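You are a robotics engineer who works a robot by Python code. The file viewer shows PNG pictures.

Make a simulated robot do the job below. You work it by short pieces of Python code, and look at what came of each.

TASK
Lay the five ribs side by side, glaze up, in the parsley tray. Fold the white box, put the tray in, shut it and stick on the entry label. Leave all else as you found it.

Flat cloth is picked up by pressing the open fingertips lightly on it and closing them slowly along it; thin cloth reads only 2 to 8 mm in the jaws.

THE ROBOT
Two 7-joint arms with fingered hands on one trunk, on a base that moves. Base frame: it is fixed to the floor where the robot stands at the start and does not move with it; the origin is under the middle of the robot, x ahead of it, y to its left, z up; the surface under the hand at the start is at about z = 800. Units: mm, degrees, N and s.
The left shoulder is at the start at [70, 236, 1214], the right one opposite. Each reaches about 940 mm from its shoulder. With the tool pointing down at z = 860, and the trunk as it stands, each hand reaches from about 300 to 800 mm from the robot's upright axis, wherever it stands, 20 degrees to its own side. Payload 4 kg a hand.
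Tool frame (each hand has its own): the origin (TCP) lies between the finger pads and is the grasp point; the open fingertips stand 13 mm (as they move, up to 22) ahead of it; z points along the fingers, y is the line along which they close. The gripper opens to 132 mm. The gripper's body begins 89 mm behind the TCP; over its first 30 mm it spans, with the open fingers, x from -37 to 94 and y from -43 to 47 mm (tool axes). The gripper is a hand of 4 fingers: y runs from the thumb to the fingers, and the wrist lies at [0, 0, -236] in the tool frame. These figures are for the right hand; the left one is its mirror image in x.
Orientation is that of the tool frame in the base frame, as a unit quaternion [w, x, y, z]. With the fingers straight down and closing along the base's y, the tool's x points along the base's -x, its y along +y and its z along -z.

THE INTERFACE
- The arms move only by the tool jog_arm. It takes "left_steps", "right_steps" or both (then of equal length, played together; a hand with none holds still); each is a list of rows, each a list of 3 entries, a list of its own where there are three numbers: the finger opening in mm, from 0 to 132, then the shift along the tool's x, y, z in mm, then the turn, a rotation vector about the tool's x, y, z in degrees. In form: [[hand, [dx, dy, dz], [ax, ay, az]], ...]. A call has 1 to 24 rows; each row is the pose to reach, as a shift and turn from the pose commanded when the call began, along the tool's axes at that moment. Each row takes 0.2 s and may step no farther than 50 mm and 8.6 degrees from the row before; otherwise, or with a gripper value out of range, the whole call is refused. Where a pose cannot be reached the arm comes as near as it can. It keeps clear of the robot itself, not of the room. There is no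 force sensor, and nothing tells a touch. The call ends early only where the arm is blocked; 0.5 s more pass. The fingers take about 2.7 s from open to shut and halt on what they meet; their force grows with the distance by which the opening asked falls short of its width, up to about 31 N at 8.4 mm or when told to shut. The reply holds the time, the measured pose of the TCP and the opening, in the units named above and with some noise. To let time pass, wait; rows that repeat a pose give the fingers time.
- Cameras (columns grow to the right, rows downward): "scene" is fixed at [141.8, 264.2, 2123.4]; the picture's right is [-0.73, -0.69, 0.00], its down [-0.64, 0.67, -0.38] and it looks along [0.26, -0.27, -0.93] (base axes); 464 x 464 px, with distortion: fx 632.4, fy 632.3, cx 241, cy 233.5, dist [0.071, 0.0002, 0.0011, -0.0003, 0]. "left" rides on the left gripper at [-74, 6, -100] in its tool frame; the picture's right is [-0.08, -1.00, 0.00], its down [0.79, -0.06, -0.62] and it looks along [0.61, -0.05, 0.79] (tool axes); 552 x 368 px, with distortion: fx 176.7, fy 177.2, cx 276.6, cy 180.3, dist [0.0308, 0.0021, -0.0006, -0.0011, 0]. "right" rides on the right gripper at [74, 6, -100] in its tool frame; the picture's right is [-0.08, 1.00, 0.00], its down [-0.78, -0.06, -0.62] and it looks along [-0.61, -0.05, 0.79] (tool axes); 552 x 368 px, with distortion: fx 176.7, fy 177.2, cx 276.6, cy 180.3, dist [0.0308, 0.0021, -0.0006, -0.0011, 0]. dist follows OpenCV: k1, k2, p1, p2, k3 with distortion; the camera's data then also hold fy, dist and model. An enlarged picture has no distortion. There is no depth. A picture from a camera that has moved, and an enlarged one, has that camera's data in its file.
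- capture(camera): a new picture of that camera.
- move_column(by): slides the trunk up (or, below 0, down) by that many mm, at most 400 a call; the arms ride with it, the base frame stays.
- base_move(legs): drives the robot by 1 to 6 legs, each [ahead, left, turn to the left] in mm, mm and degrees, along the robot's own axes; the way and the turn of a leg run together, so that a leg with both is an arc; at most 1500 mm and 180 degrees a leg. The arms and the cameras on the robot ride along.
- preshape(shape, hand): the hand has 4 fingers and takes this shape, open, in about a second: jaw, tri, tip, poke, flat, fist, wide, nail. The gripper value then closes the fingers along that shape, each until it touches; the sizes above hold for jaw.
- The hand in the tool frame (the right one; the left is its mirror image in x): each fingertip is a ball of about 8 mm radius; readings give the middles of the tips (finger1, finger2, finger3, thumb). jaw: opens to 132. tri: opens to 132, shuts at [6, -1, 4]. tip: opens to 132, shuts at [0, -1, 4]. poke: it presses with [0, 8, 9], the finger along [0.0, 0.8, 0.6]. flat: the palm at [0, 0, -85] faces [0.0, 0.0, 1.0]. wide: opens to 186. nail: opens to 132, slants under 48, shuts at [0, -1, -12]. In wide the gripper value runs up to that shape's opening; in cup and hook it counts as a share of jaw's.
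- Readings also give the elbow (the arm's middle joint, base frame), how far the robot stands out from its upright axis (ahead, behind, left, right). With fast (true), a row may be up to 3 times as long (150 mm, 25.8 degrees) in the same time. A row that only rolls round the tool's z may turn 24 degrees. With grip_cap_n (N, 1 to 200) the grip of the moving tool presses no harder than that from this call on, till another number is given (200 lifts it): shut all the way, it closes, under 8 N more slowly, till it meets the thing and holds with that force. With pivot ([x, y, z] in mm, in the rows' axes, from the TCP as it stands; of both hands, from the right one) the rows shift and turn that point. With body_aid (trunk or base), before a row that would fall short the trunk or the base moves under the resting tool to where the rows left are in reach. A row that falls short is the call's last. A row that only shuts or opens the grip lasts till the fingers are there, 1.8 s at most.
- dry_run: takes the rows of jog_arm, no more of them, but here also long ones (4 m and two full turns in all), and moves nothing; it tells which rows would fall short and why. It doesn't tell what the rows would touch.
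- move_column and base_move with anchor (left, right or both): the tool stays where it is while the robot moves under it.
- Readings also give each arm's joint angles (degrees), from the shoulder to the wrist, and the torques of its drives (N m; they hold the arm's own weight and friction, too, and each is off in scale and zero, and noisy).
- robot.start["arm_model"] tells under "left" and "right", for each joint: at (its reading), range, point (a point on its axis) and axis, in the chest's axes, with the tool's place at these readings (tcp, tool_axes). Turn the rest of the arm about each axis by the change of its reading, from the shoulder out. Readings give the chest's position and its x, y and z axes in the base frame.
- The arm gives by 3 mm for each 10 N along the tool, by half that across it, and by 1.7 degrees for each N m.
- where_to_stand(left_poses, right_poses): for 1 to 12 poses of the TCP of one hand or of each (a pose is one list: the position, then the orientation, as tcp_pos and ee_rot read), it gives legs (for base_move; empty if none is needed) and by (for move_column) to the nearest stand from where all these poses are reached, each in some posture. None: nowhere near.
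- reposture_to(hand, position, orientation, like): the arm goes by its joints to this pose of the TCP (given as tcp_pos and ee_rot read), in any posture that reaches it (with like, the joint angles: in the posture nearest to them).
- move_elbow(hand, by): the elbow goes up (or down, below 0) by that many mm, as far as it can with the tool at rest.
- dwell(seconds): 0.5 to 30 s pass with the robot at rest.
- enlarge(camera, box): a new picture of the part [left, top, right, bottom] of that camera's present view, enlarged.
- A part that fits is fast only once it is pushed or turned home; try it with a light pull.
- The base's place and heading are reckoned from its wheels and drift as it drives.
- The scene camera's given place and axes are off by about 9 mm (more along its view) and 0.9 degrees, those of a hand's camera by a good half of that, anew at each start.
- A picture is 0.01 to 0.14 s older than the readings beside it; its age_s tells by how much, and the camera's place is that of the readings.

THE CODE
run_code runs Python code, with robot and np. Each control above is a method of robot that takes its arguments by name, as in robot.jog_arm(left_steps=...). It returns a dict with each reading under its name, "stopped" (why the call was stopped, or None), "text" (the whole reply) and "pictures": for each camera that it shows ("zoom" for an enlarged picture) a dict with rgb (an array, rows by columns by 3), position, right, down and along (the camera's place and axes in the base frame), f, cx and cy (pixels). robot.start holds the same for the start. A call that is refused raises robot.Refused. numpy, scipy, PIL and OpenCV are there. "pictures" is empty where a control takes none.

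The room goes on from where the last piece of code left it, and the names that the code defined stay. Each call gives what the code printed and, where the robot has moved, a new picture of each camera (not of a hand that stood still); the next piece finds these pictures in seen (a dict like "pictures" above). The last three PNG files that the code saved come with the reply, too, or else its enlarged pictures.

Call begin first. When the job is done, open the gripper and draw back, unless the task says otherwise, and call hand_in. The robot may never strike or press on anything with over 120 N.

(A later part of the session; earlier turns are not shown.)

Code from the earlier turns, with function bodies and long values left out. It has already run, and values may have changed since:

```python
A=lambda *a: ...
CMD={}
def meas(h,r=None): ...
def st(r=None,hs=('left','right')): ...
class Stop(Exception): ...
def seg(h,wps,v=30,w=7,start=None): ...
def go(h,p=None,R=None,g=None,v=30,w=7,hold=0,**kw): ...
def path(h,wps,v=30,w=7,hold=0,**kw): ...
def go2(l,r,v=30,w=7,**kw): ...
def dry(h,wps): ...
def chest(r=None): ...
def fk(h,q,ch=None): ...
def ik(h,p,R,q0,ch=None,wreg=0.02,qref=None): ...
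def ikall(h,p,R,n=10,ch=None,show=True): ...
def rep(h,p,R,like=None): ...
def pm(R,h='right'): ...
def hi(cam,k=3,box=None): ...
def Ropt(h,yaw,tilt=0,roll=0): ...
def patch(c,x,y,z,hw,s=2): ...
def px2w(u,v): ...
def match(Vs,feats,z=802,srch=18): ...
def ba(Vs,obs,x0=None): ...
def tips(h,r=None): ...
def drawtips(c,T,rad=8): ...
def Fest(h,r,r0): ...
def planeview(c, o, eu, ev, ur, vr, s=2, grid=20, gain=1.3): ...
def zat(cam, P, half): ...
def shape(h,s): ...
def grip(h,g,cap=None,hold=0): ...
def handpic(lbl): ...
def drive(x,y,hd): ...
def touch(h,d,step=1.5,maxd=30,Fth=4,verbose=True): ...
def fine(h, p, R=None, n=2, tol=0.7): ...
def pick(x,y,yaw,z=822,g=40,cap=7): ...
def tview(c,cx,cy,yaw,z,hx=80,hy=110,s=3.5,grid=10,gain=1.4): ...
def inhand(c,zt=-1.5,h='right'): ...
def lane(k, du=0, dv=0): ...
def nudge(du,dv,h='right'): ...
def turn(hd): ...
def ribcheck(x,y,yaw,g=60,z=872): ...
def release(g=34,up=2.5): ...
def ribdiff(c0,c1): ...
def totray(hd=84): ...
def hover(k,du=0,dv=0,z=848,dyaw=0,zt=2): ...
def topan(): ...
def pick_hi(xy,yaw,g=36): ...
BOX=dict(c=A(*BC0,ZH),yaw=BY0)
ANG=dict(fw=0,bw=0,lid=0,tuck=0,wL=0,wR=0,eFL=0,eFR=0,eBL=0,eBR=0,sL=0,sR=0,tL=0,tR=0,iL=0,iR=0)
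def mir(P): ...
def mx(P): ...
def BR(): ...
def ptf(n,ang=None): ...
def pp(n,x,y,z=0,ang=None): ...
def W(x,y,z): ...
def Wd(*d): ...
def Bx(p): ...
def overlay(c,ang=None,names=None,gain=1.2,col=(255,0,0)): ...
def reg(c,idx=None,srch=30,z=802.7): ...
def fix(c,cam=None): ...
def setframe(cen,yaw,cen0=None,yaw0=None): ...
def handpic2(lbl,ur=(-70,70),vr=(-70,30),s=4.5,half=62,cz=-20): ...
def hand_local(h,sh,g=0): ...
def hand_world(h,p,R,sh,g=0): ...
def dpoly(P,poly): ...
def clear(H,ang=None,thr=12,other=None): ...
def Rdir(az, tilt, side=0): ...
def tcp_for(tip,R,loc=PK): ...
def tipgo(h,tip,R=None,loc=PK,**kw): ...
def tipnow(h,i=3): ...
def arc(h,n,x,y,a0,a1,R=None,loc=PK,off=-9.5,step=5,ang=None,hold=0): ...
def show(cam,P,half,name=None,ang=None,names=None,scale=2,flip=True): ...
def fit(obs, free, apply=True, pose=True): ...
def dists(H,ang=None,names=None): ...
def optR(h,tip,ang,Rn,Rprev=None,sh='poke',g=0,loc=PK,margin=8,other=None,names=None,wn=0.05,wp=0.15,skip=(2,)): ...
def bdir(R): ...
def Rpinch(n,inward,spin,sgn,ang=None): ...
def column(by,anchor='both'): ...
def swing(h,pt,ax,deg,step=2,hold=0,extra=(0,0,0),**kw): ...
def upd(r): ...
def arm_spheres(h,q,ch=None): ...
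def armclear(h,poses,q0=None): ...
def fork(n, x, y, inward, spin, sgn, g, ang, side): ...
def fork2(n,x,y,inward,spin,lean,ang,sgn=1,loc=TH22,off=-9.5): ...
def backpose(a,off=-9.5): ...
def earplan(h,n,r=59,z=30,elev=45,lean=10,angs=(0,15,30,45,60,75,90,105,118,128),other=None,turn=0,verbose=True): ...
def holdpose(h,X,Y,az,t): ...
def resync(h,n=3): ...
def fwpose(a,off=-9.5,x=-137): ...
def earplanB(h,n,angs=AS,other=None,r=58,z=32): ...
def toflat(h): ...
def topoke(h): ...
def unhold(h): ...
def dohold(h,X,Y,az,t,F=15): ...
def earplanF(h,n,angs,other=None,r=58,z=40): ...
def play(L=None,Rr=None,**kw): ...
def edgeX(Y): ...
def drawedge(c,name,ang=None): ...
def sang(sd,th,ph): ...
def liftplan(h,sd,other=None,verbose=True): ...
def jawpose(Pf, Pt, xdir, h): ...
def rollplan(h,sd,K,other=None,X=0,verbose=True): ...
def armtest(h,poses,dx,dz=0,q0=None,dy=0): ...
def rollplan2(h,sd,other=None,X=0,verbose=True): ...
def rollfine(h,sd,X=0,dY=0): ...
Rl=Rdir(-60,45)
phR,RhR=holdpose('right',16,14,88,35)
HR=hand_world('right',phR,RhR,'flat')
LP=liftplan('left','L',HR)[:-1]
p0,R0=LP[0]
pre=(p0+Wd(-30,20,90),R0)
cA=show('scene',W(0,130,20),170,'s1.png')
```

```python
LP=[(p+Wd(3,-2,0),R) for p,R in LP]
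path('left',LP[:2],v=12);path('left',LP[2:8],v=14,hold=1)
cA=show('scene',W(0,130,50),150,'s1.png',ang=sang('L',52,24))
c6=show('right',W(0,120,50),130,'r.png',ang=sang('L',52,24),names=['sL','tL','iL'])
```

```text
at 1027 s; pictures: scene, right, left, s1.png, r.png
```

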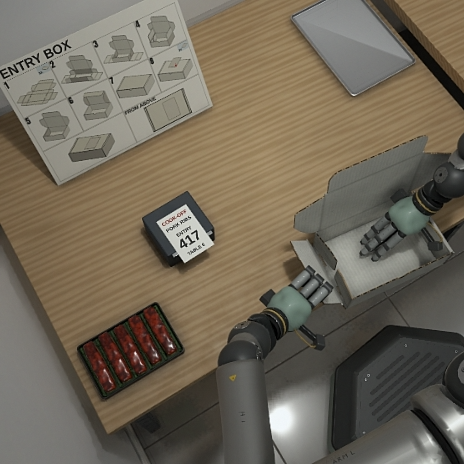

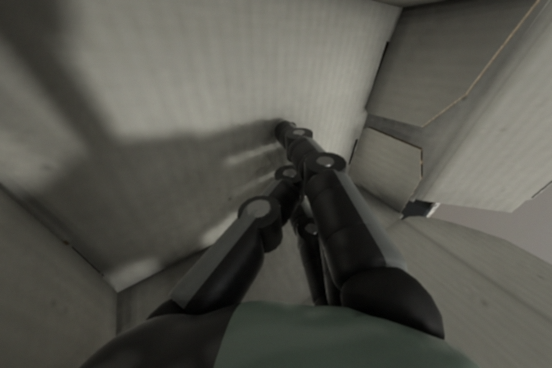

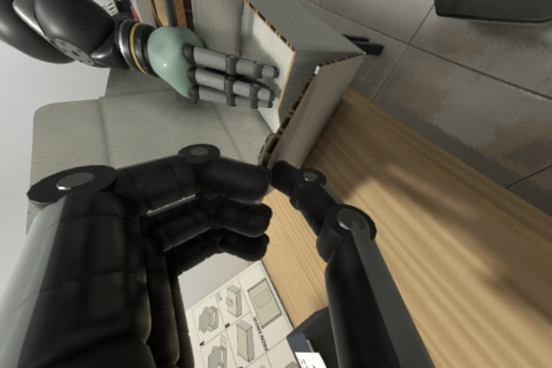

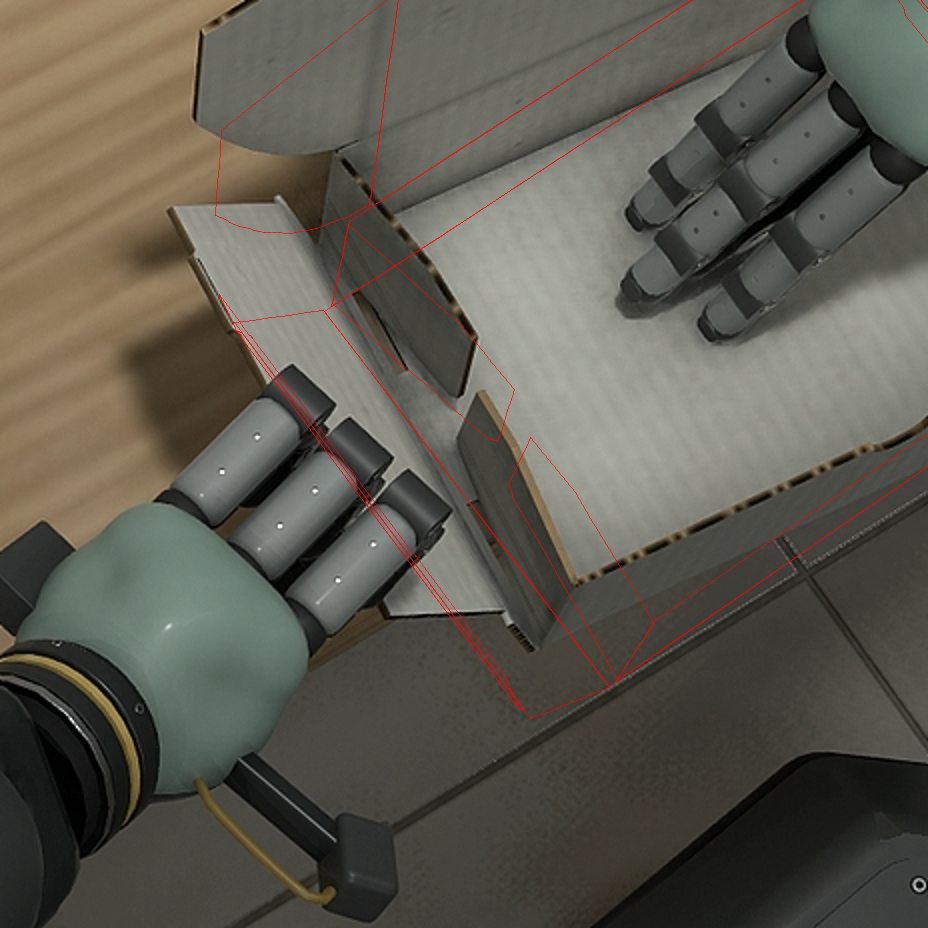

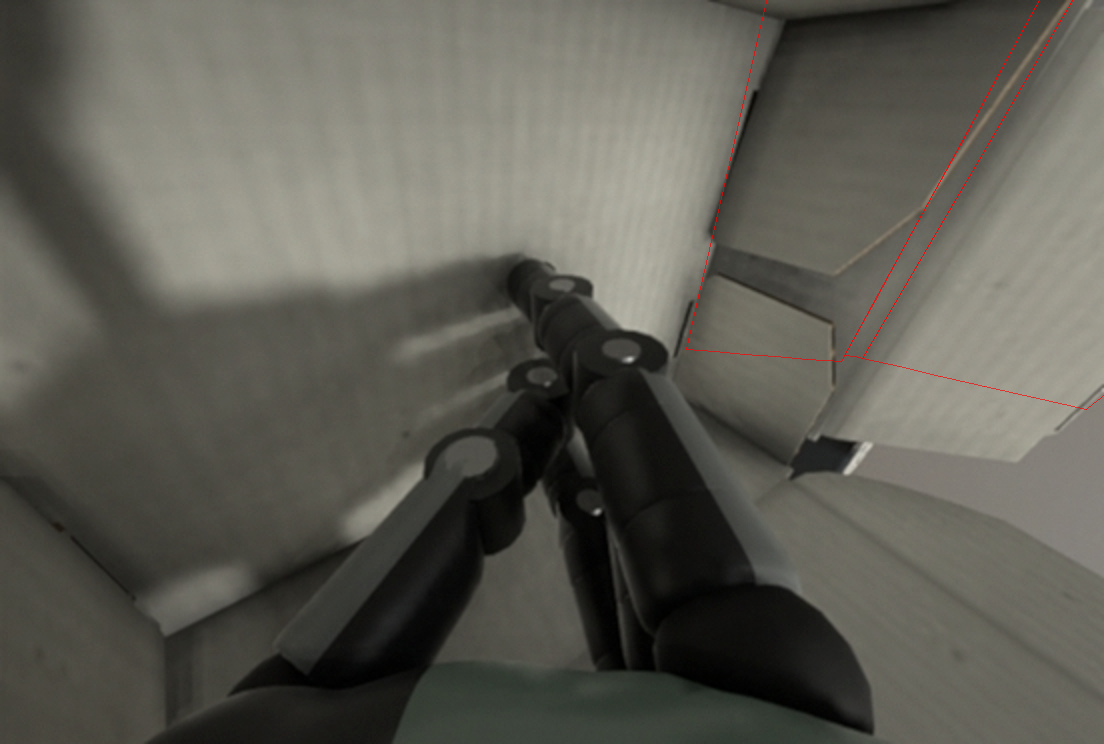

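```python
cC=show('scene',W(0,0,60),260,'s2.png',names=[])
ANG.update({'sL':75,'tL':-10,'iL':-10})
BOX['yaw']-=9
fit([(cA,'eBL',(132,192),(476,339)),(cA,'eBL',(84,192),(460,395)),(cA,'eFL',(-132,192),(482,392)),(cA,'eFL',(-147,118.5),(576,583)),(cA,'bw',(150,118.5),(336,154)),(cA,'sL',(79,193.5),(279,198)),(cA,'sL',(-79,193.5),(508,622)),(cA,'iL',(72,270),(170,208)),(cA,'iL',(-72,270),(387,616)),(cA,'base',(-78.5,121.5),(537,650)),(cA,'wL',(273.5,173.5),(203,33)),(cA,'wL',(217,173.5),(196,120)),(c6,'iL',(72,270),(1018,462)),(c6,'iR',(72,-270),(165,635))],['eBL','eFL','bw','fw','sL','tL','iL'],pose=True)
overlay(cA).save('s1.png');overlay(cC).save('s2.png')
print(Bx(tips('left')),Bx(tips('right')))
print(clear(hand_world('left',*meas('left'),'poke'),thr=10));print(clear(hand_world('right',*meas('right'),'flat'),thr=25));print(armclear('right',[meas('right')]))
print([round(edgeX(Y)-5) for Y in (-260,-120,0,120,260)]);st()
```

```text
box [ 243.25 -308.79] -20.62 {'eBL': np.float64(101.4), 'eFL': np.float64(97.3), 'bw': np.float64(86.2), 'fw': np.float64(91.6), 'sL': np.float64(72.5), 'tL': np.float64(-21.3), 'iL': np.float64(-0.0)} res [0.6 0.3 0.3 0.3 0.1 1.4 0.9 0.5 1.  0.9 0.9 1.1 1.4 4. ]
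[[-61.06 201.36 138.65]
 [-38.71 210.21 136.62]
 [-16.76 218.04 137.03]
 [-30.03 186.99 106.12]] [[-8.52 10.86  9.51]
 [13.29 31.3  19.95]
 [37.37 13.61  8.55]
 [13.22 15.23 25.67]]
iL/ftip:-0 iL/finger:9 iL/ttip:-3
base/ftip:5 base/finger:24 base/ttip:15 base/thumb:23 fw/cam:21 lid/palm:24 lid/wrist:24 wR/wrist:10 eBR/palm:20 sR/palm:18 tR/palm:12 iR/palm:12 table/ftip:7
['q=[  72.   38. -116.  113.  -23.  -15.   63.] e=0 m=31 skewer=120 table2=241 box/table=2']
[-2, -16, -29, -41, -55]
l: p=[ 280.5 -120.2  910.4] err=[-0.69  0.74  0.58] aerr=0.7 z=[-0.03 -0.84 -0.54] y=[-0.02 -0.54  0.84] open=0.0 q=[ 46.  81. -82. 115. -26.  27.  37.] elb=[  84.  285. 1250.]
r: p=[ 257.5 -316.8  816.1] err=[ 4.9  -1.61 10.19] aerr=1.5 z=[ 0.16  0.56 -0.81] y=[0.2  0.79 0.58] open=126.3 q=[  72.   38. -116.  113.  -23.  -16.   63.] elb=[ 142. -739. 1202.]
t 1027.4 base [-132.9, -263.9, -8.2] chest z 1305.9 stopped None
at 1027 s; pictures: s1.png, s2.png
```

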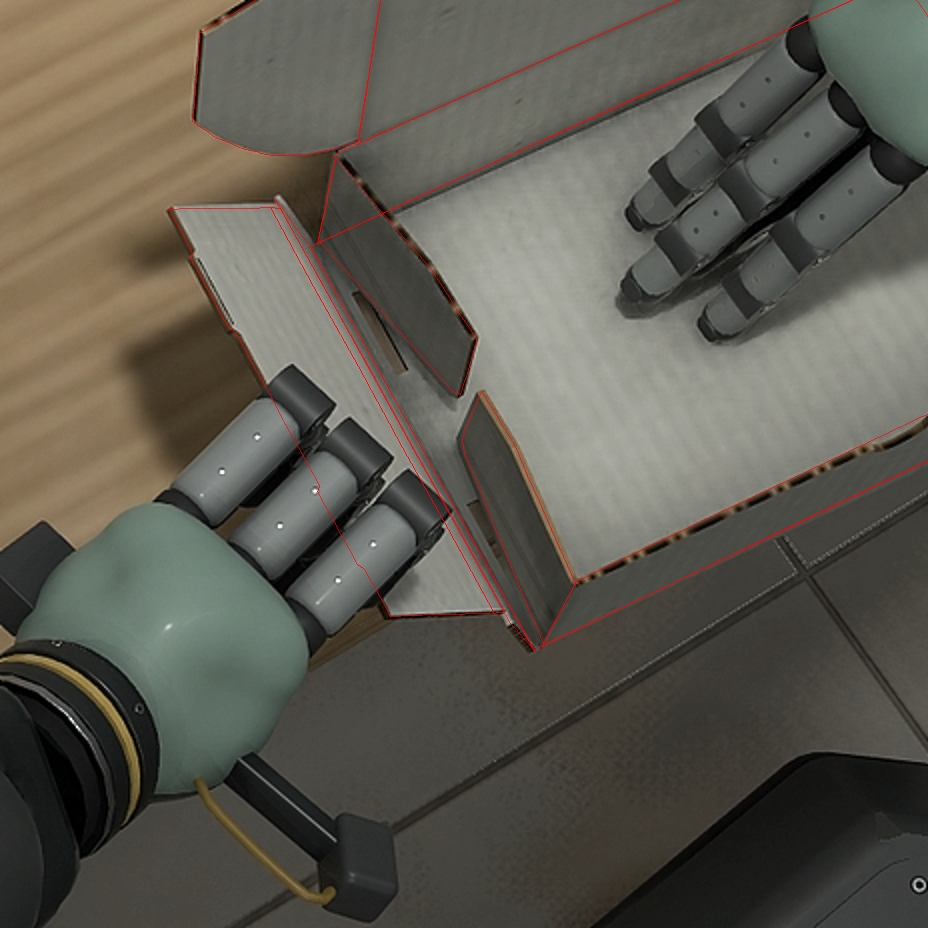

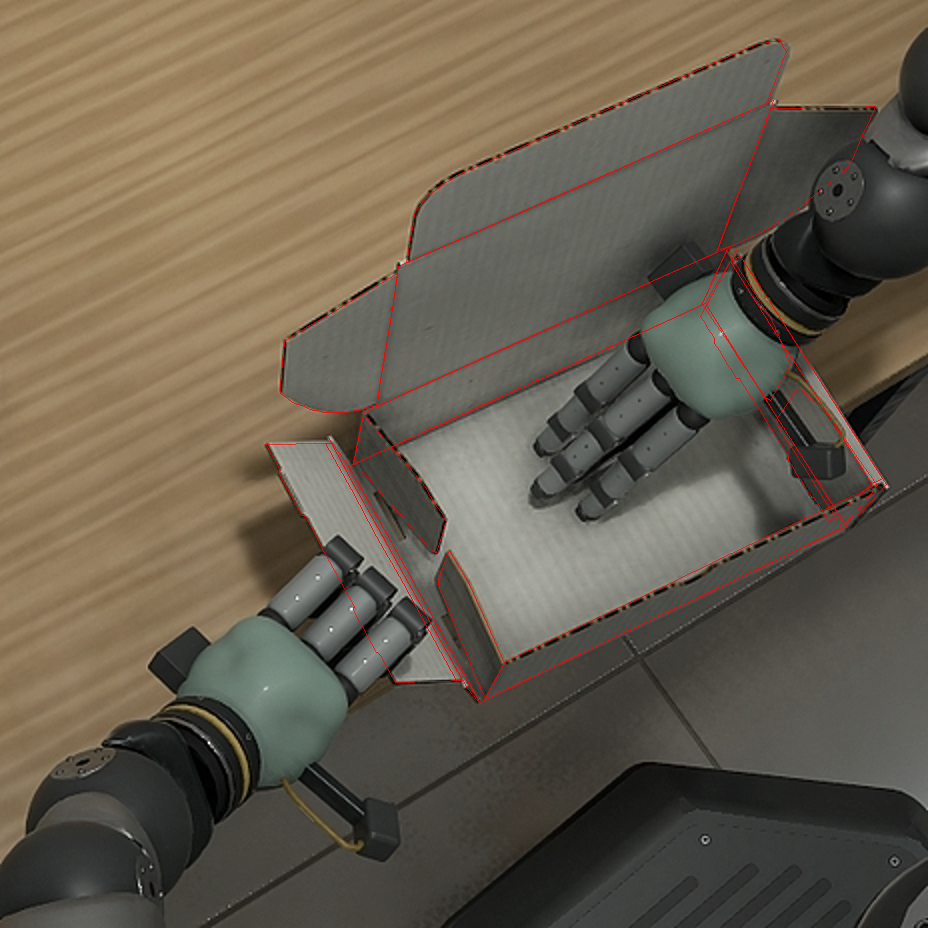

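```python
p0=CMD['left'][0].copy()
path('left',[(p0+Wd(0,14,-6),None),(p0+Wd(0,34,-14),None),(p0+Wd(0,60,-18),None),(p0+Wd(0,100,-15),None)],v=8,hold=1)
cA=show('scene',W(0,130,50),150,'s1.png',ang=sang('L',35,0))
c6=show('right',W(0,120,50),130,'r.png',ang=sang('L',35,0),names=['sL','tL','iL'])
c7=show('left',W(0,180,50),130,'l.png',ang=sang('L',35,0),names=['sL','tL','iL'])
```

```text
at 1031 s; pictures: scene, left, s1.png, r.png, l.png
```

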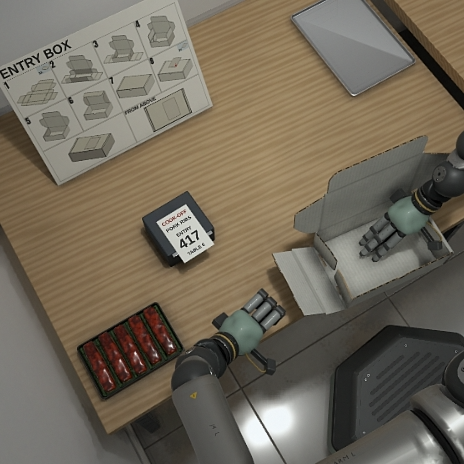

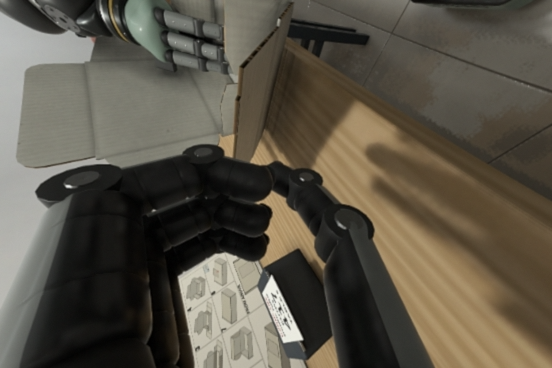

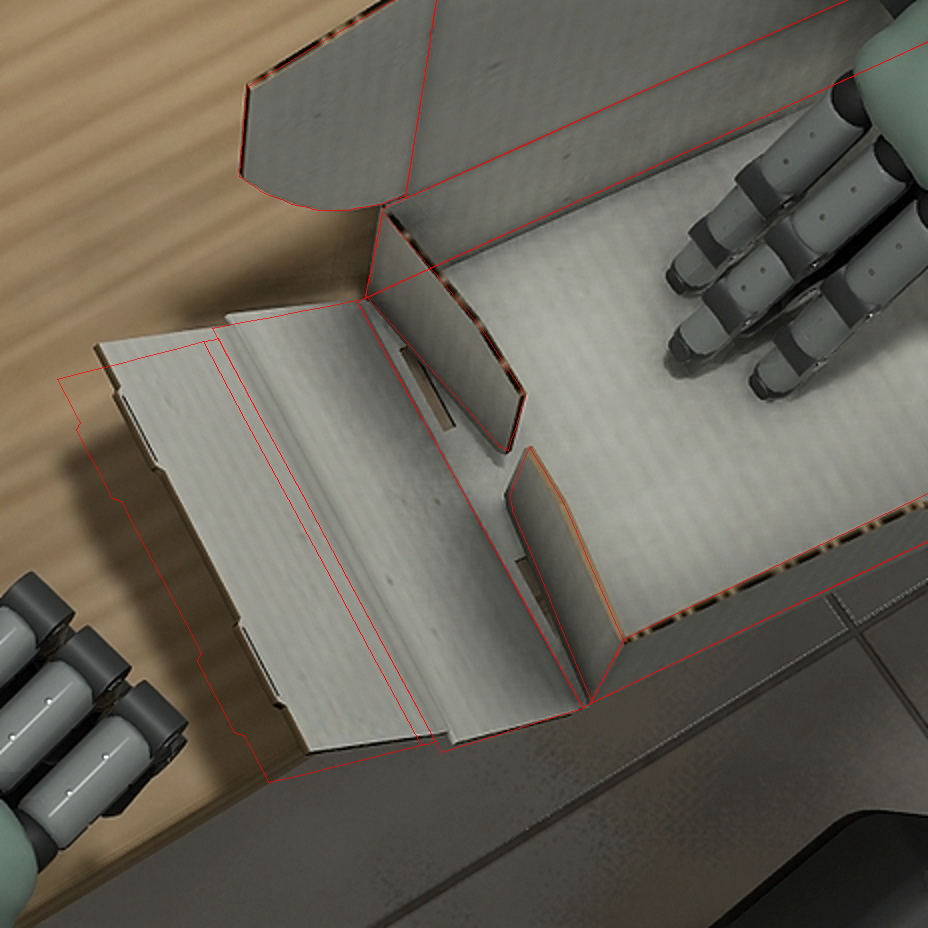

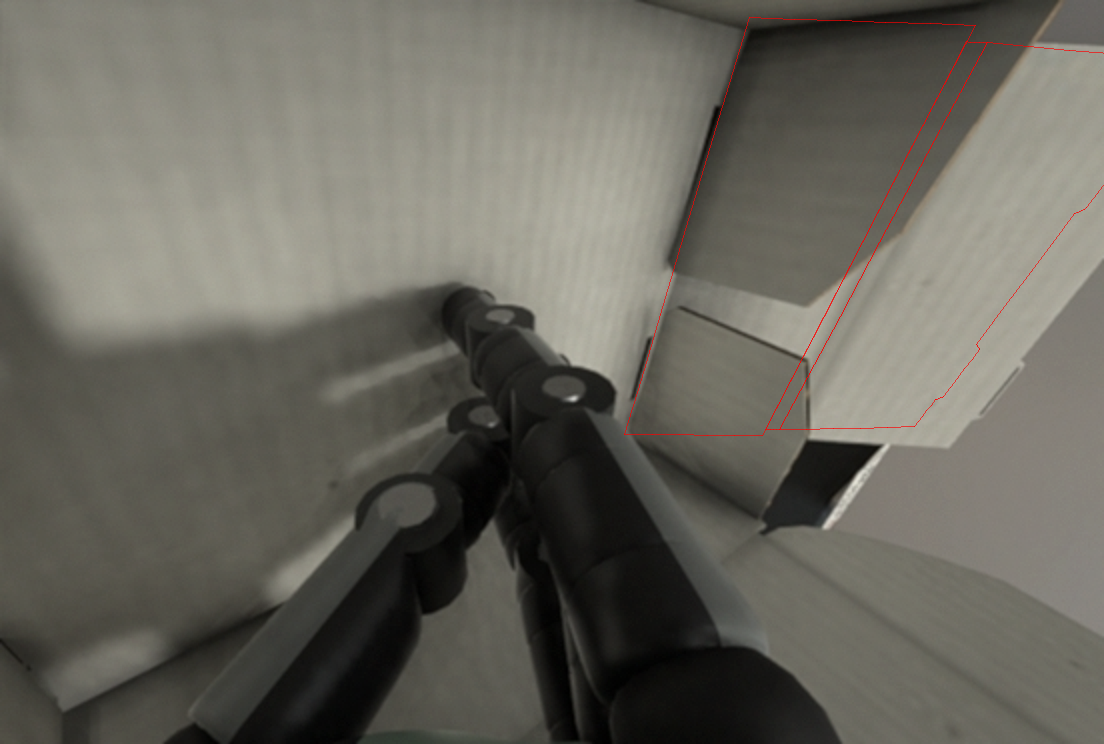

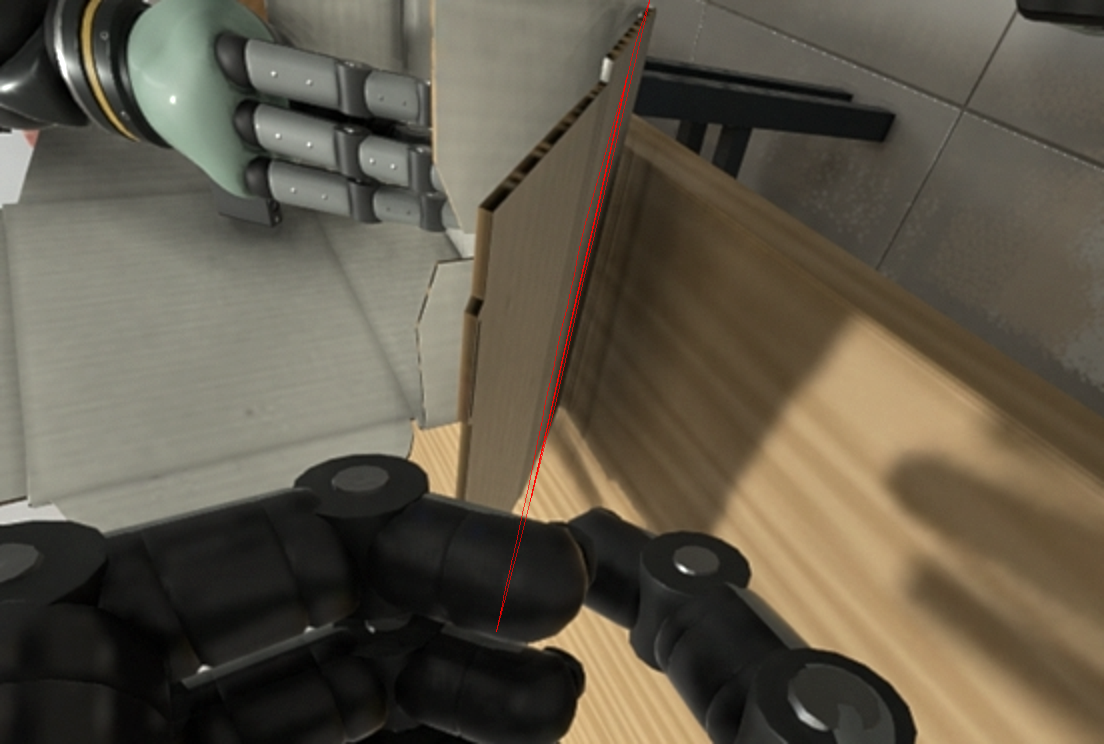

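```python
ANG.update(sang('L',40,6))
fit([(cA,'eBL',(132,192),(523,395)),(cA,'eBL',(84,192),(508,451)),(cA,'eFL',(-132,192),(529,448)),(cA,'eFL',(-147,118.5),(624,640)),(cA,'bw',(150,118.5),(383,207)),(cA,'sL',(79,193.5),(226,316)),(cA,'sL',(-79,193.5),(453,745)),(cA,'iL',(72,270),(96,346)),(cA,'iL',(-72,270),(308,754)),(cA,'base',(-78.5,121.5),(586,709)),(cA,'wL',(273.5,173.5),(248,87)),(cA,'wL',(217,173.5),(241,177)),(c6,'iL',(72,270),(948,447)),(c7,'iL',(-72,270),(485,207)),(c7,'sL',(-79,193.5),(606,70))],['eBL','eFL','bw','fw','sL','tL'],pose=True)
unhold('right')
phR,RhR=holdpose('right',12,14,88,35);go('right',phR+A(0,0,16),RhR,v=10,hold=1);print(touch('right',(0,0,-1),step=2.5,maxd=30,Fth=18,verbose=False))
HR=hand_world('right',*meas('right'),'flat');print(clear(HR,thr=25),armclear('right',[meas('right')]))
th0=ANG['sL'];ph0=ANG['tL']+ANG['iL']
def liftplan2(h,sd,th0,ph0,other=None):
    sy=1 if sd=='L' else -1;out=[]
    K=[(th0,ph0,4,90,-24,72),(th0,ph0,4,57,-22,72),(th0,ph0,4,57,-9.5,72),(th0+4,ph0+12,4,56,-9.5,72),(52,28,4,55,-9.5,70),(62,34,4,53,-9.5,64),(75,34,4,52,-9.5,54),(90,34,4,52,-9.5,44),(90,55,4,50,-9.5,38),(90,75,4,50,-9.5,35),(90,95,4,48,-9.5,32)]
    for th,ph,X,r,off,t in K:
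        a=sang(sd,th,ph);tip=pp('i'+sd,X,sy*(200.5+r),off,a);R=Rdir(-sy*85,t)
        out.append((tcp_for(tip,R),R));print(round(th),round(ph),Bx(tip).round(0),clear(hand_world(h,*out[-1],'poke'),a,thr=9,other=other))
    return out
LP=liftplan2('left','L',th0,ph0,HR);print(dry('left',LP));print(armtest('left',LP,0))
cA=show('scene',W(0,60,50),200,'s1.png')
```

```text
box [ 243.01 -308.76] -20.82 {'eBL': np.float64(101.2), 'eFL': np.float64(97.0), 'bw': np.float64(86.3), 'fw': np.float64(91.4), 'sL': np.float64(40.0), 'tL': np.float64(1.5)} res [0.8 0.3 0.3 0.4 0.6 0.6 0.8 0.9 0.6 1.6 0.1 0.5 1.9 3.6 5.5]
[ 252.6 -315.6  813.9]
base/ftip:3 base/finger:22 base/ttip:12 base/thumb:21 fw/cam:16 eBR/palm:18 sR/palm:17 tR/palm:11 iR/palm:11 table/ftip:5 ['q=[  70.   39. -116.  115.  -21.  -22.   69.] e=0 m=29 skewer=118 table2=235 box/table=16']
40 4 [  4. 263.  98.] hands ttip-ftip:237
40 4 [  4. 238.  76.] hands ttip-ftip:206
40 4 [  4. 229.  85.] iL/ttip:0 hands ttip-ftip:201
44 16 [  4. 213. 101.] iL/ttip:0 hands ttip-ftip:192
52 28 [  4. 188. 117.] iL/ttip:0 hands ttip-finger:176
62 34 [  4. 160. 125.] iL/ttip:0 hands ttip-finger:156
75 34 [  4. 132. 130.] iL/ttip:0 hands ttip-finger:132
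90 34 [  4.  98. 128.] iL/ttip:0 hands ttip-finger:102
90 55 [  4.  83. 116.] iL/ttip:0 hands ttip-finger:82
90 75 [  4.  71. 101.] iL/ttip:0 iL/thumb:5 hands ttip-finger:65
90 95 [ 4. 68. 83.] tL/thumb:9 iL/ttip:-1 iL/thumb:-1 hands ttip-finger:54
every row is in reach
left fingertips at the last pose, as now bent (base frame): [[252.0, -228.0, 920.0], [274.0, -235.0, 920.0], [296.0, -241.0, 920.0], [272.0, -244.0, 884.0]]
maxerr 0 minmargin 26@8 skewer 662 zmin 947 elbow 75..118 qend [ 67.  51. -92. 117. -52.  -2.  51.]
at 1041 s; pictures: scene, right, s1.png
```

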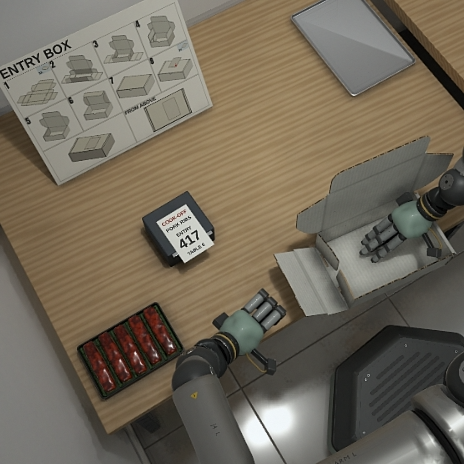

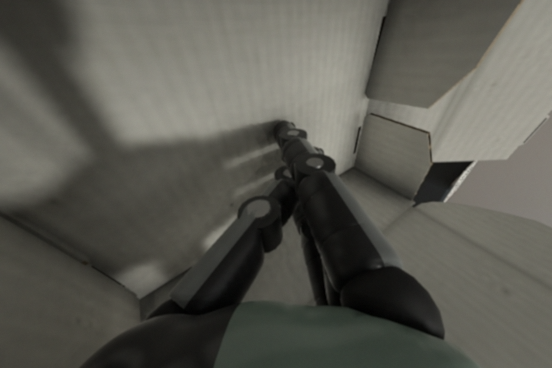

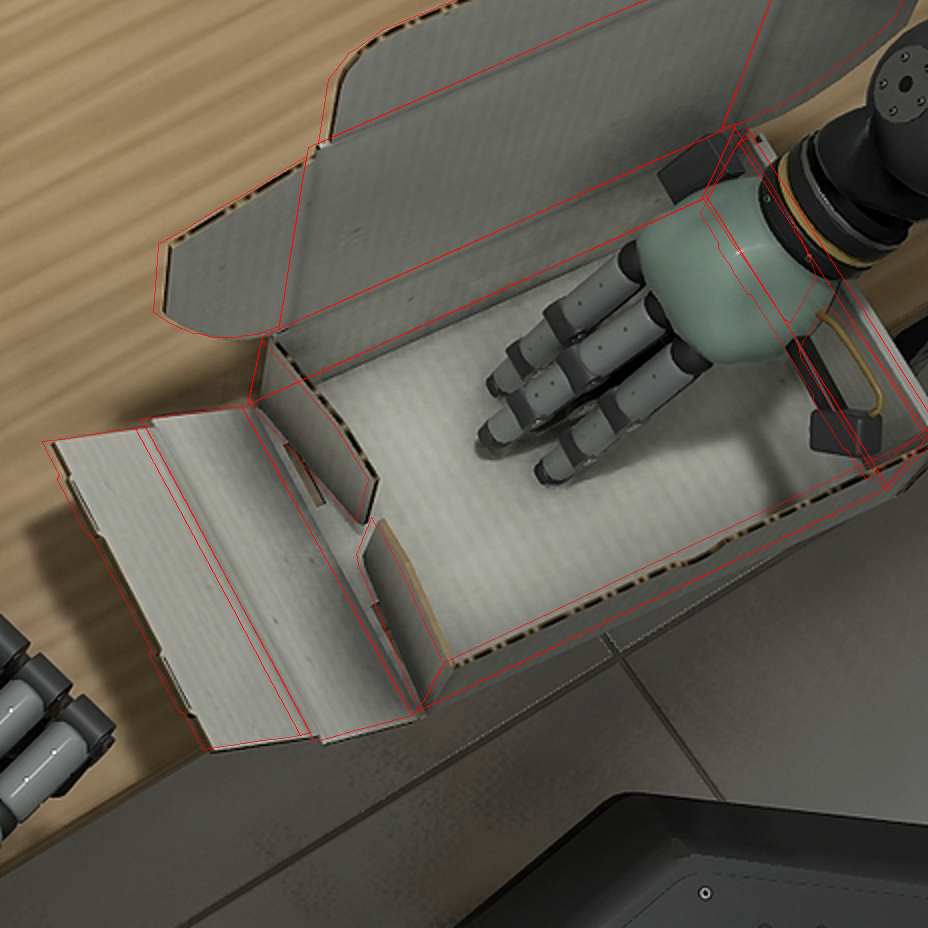

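```python
fit([(cA,'eBL',(132,192),(378,478)),(cA,'eBL',(84,192),(365,522)),(cA,'eFL',(-132,192),(382,521)),(cA,'eFL',(-147,118.5),(453,665)),(cA,'bw',(150,118.5),(272,336)),(cA,'sL',(79,193.5),(153,421)),(cA,'sL',(-79,193.5),(323,743)),(cA,'iL',(72,270),(52,443)),(cA,'iL',(-72,270),(211,751)),(cA,'base',(-78.5,121.5),(423,715)),(cA,'wL',(273.5,173.5),(169,246)),(cA,'wL',(217,173.5),(164,315)),(cA,'sR',(79,-193.5),(759,136))],['eBL','eFL','bw','fw','sL','tL'],pose=True)
LP=liftplan2('left','L',ANG['sL'],ANG['tL']+ANG['iL'],HR)
p0,R0=LP[0]
go('left',p0+Wd(0,25,15),R0);path('left',LP[:3],v=12)
path('left',LP[3:6],v=10,hold=1)
cA=show('scene',W(0,110,60),150,'s1.png',ang=sang('L',62,34))
c6=show('right',W(0,120,70),130,'r.png',ang=sang('L',62,34),names=['sL','tL','iL'])
```

```text
box [ 239.03 -310.87] -21.05 {'eBL': np.float64(101.4), 'eFL': np.float64(97.1), 'bw': np.float64(86.2), 'fw': np.float64(91.6), 'sL': np.float64(40.1), 'tL': np.float64(1.1)} res [1.2 0.4 0.7 0.5 0.9 0.7 0.3 0.2 0.3 1.2 0.5 1.  1.9]
40 4 [  4. 263.  98.] hands ttip-ftip:234
40 4 [  4. 238.  76.] hands ttip-ftip:203
40 4 [  4. 229.  85.] iL/ttip:0 hands ttip-ftip:198
44 16 [  4. 214. 101.] iL/ttip:0 hands ttip-ftip:189
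52 28 [  4. 188. 117.] iL/ttip:0 hands ttip-finger:173
62 34 [  4. 160. 125.] iL/ttip:0 hands ttip-finger:153
75 34 [  4. 132. 130.] iL/ttip:0 hands ttip-finger:129
90 34 [  4.  98. 128.] iL/ttip:0 hands ttip-finger:99
90 55 [  4.  83. 116.] iL/ttip:0 hands ttip-finger:79
90 75 [  4.  71. 101.] iL/ttip:0 iL/thumb:5 hands ttip-finger:62
90 95 [ 4. 68. 83.] tL/thumb:9 iL/ttip:-1 iL/thumb:-1 hands ttip-finger:51
at 1048 s; pictures: scene, right, left, s1.png, r.png
```

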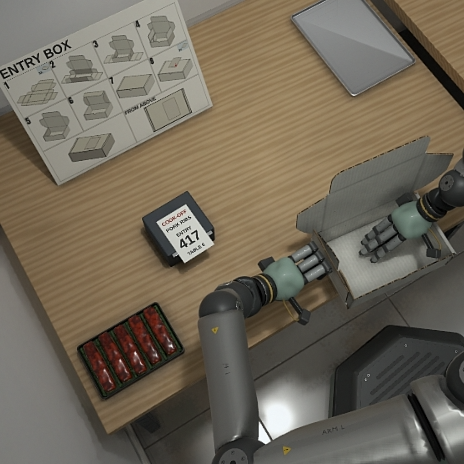

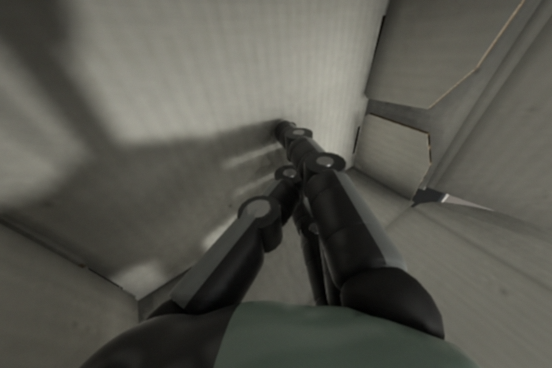

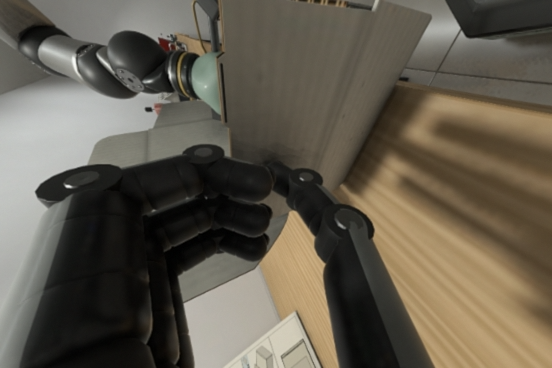

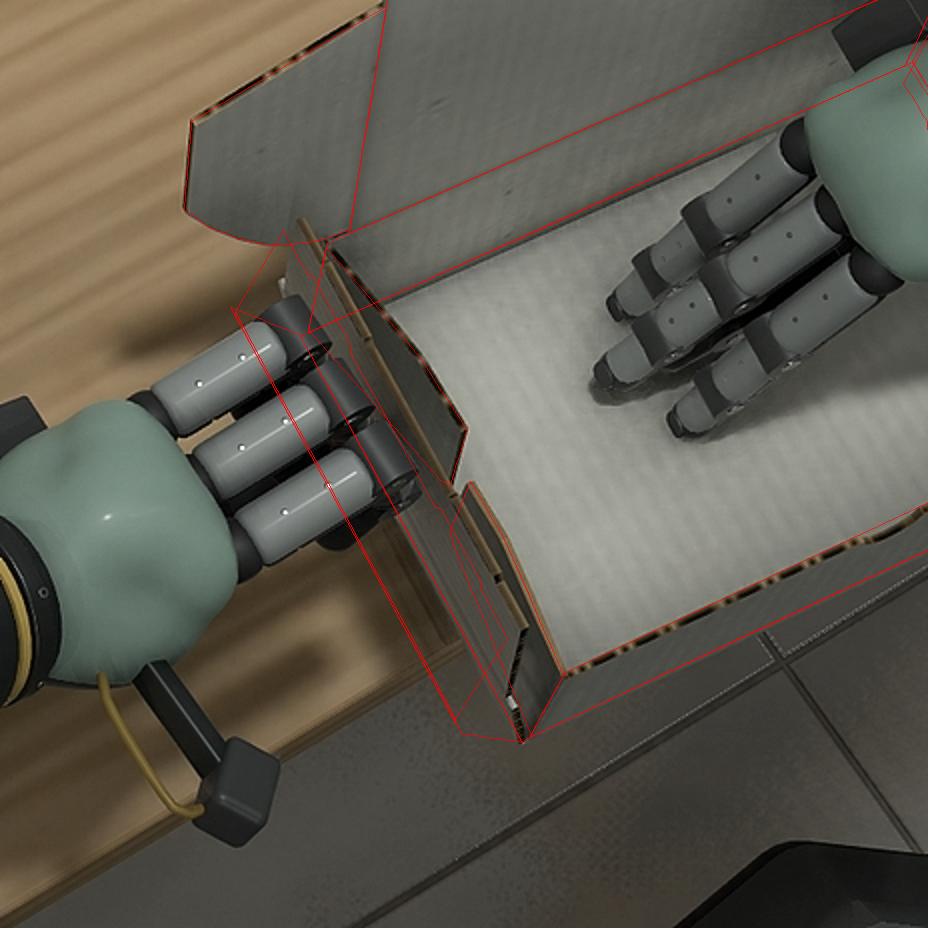

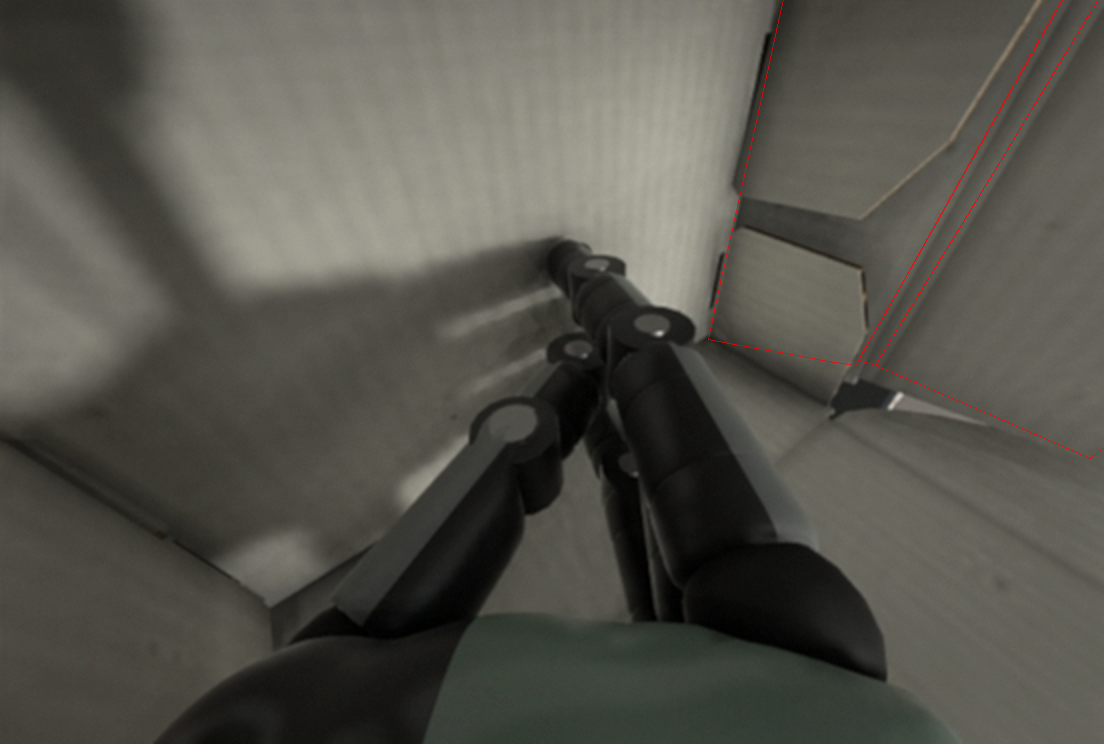

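```python
path('left',LP[6:],v=10,hold=1)
cA=show('scene',W(0,100,60),140,'s1.png',ang=sang('L',90,95))
c6=show('right',W(0,120,50),130,'r.png',ang=sang('L',90,95),names=['sL','tL','iL'])
```

```text
at 1051 s; pictures: scene, right, left, s1.png, r.png
```

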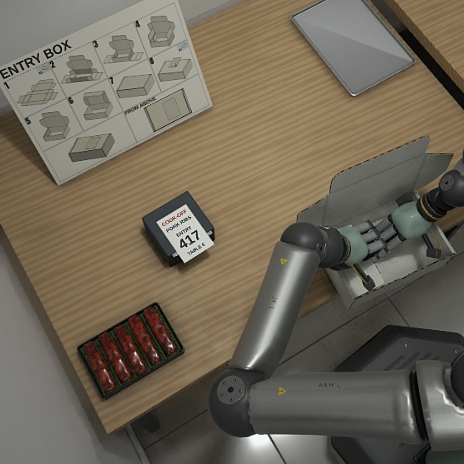

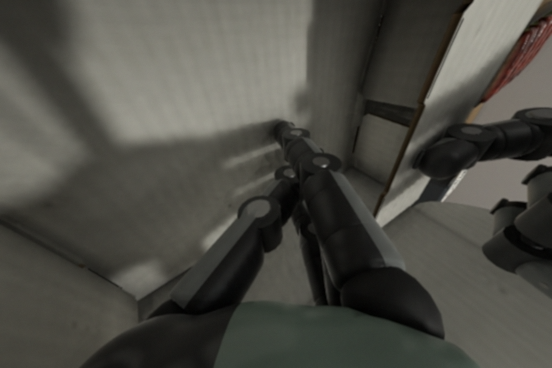

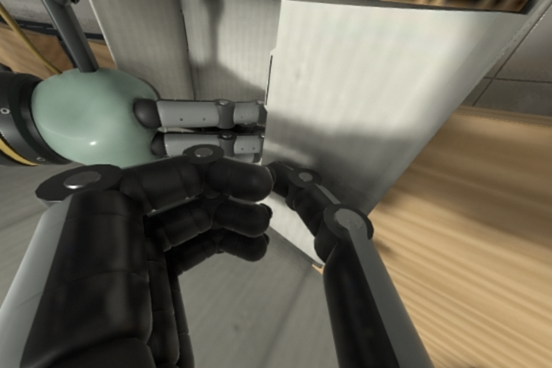

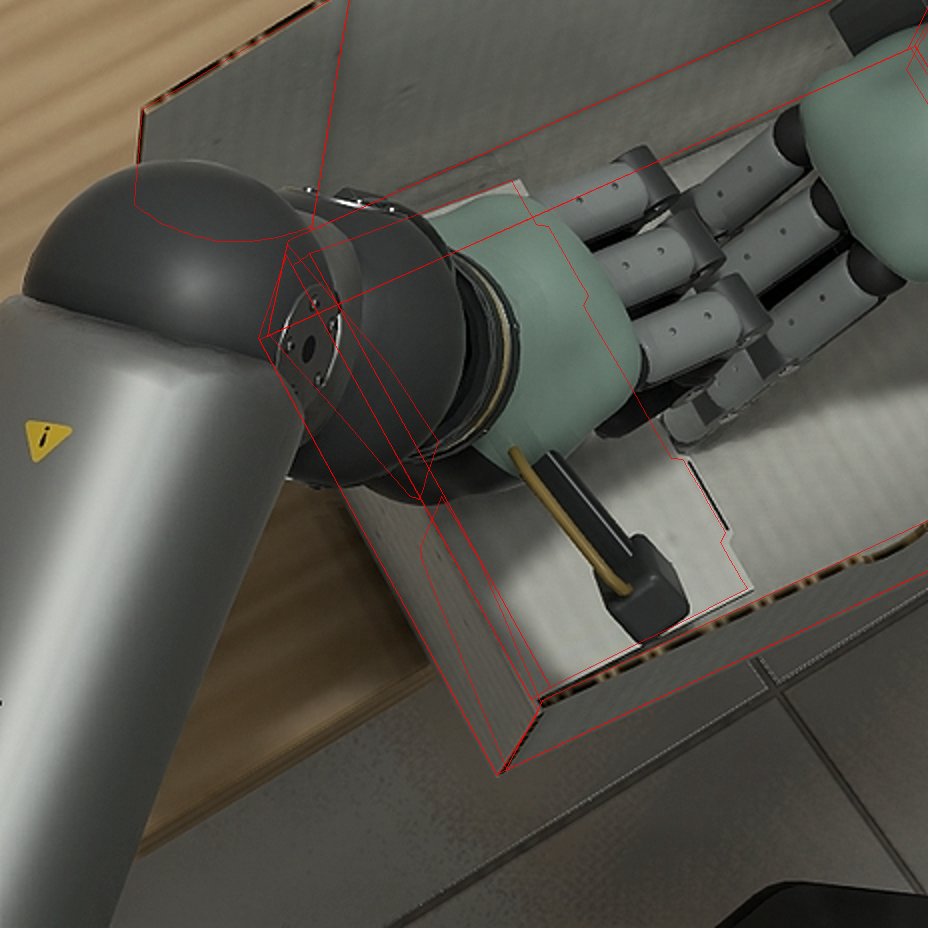

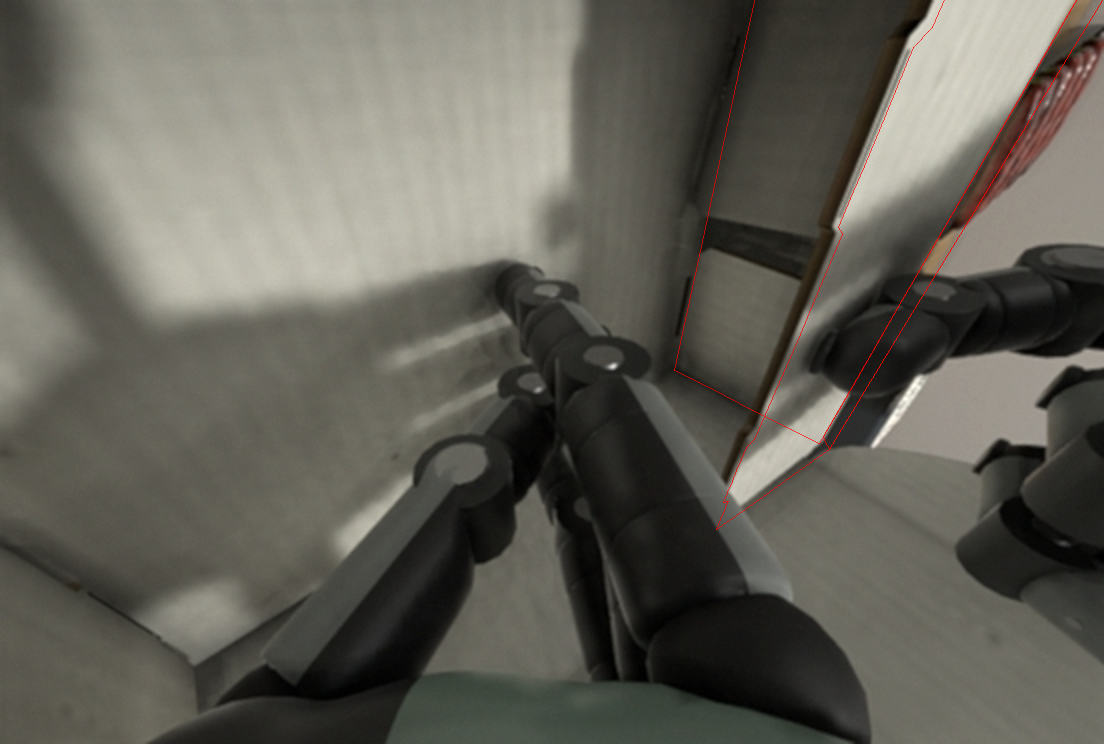

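```python
path('left',LP[::-1][1:7],v=16)
R=Rdir(-88,55)
go('left',tcp_for(W(0,245,130),R),R,v=20)
go('left',tcp_for(W(-5,260,160),R),R,v=20)
shape('left','jaw');grip('left',64,cap=200,hold=2)
ANG.update(sang('L',63,46))
cA=show('scene',W(0,110,50),150,'s1.png')
c6=show('left',W(0,160,60),150,'l.png',names=['sL','tL','iL'])
RP=rollplan2('left','L',HR,X=3);RF=rollfine('left','L',X=3)
print(dry('left',[(p,R) for p,R,g in RP]));print(armtest('left',RP,0))
```

```text
62 46 F [  3. 174. 130.] T [  3. 226.  69.] hands ftip-finger:167
62 46 F [  3. 149. 122.] T [  3. 202.  61.] iL/ftip:0 hands ftip-finger:141
76 46 F [  3. 119. 125.] T [  3. 172.  59.] iL/ftip:-0 hands ftip-finger:115
90 46 F [  3.  89. 121.] T [  3. 146.  55.] iL/ftip:-0 hands ftip-finger:87
90 66 F [  3.  76. 107.] T [  3. 138.  47.] iL/ftip:-0 hands ftip-finger:69
90 90 F [ 3. 66. 87.] T [  3. 132.  35.] g 66 z=[ 0.   -0.62 -0.78] y=[ 0.   -0.78  0.62] sL/ttip:1 iL/ftip:-1 hands ftip-finger:51
90 110 F [ 3. 66. 68.] T [  3. 130.  33.] g 57 z=[ 0.   -0.48 -0.88] y=[ 0.   -0.88  0.48] sL/ttip:-0 iL/ftip:-1 hands ftip-finger:43
90 130 F [ 3. 71. 51.] T [  3. 130.  31.] g 46 z=[-0.   -0.31 -0.95] y=[ 0.   -0.95  0.31] sL/ttip:-0 iL/ftip:-0 hands ftip-ftip:39
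90 150 F [ 3. 82. 36.] T [  3. 130.  28.] g 32 z=[ 0.   -0.16 -0.99] y=[ 0.   -0.99  0.16] sL/ttip:-0 iL/ftip:-0 hands finger-ftip:38
90 165 F [ 3. 93. 28.] T [  3. 130.  26.] g 21 z=[ 0.   -0.04 -1.  ] y=[ 0.   -1.    0.04] eBL/ftip:3 sL/ttip:-0 iL/ftip:-0 hands finger-ftip:41
90 180 F [  3. 106.  23.] T [  3. 130.  24.] g 8 z=[ 0.    0.06 -1.  ] y=[ 0.   -1.   -0.06] eBL/ftip:-7 eFL/ftip:-3 sL/ttip:-0 iL/ftip:-0 hands finger-ftip:48
every row is in reach
left fingertips at the last pose, as now bent (base frame): [[248.0, -232.0, 823.0], [270.0, -240.0, 823.0], [291.0, -248.0, 823.0], [299.0, -164.0, 830.0]]
maxerr 0 minmargin 0@10 skewer 567 zmin 1041 elbow 98..112 qend [ 69.  29. -95. 108. -84. -24.  67.]
at 1060 s; pictures: scene, left, s1.png, l.png
```

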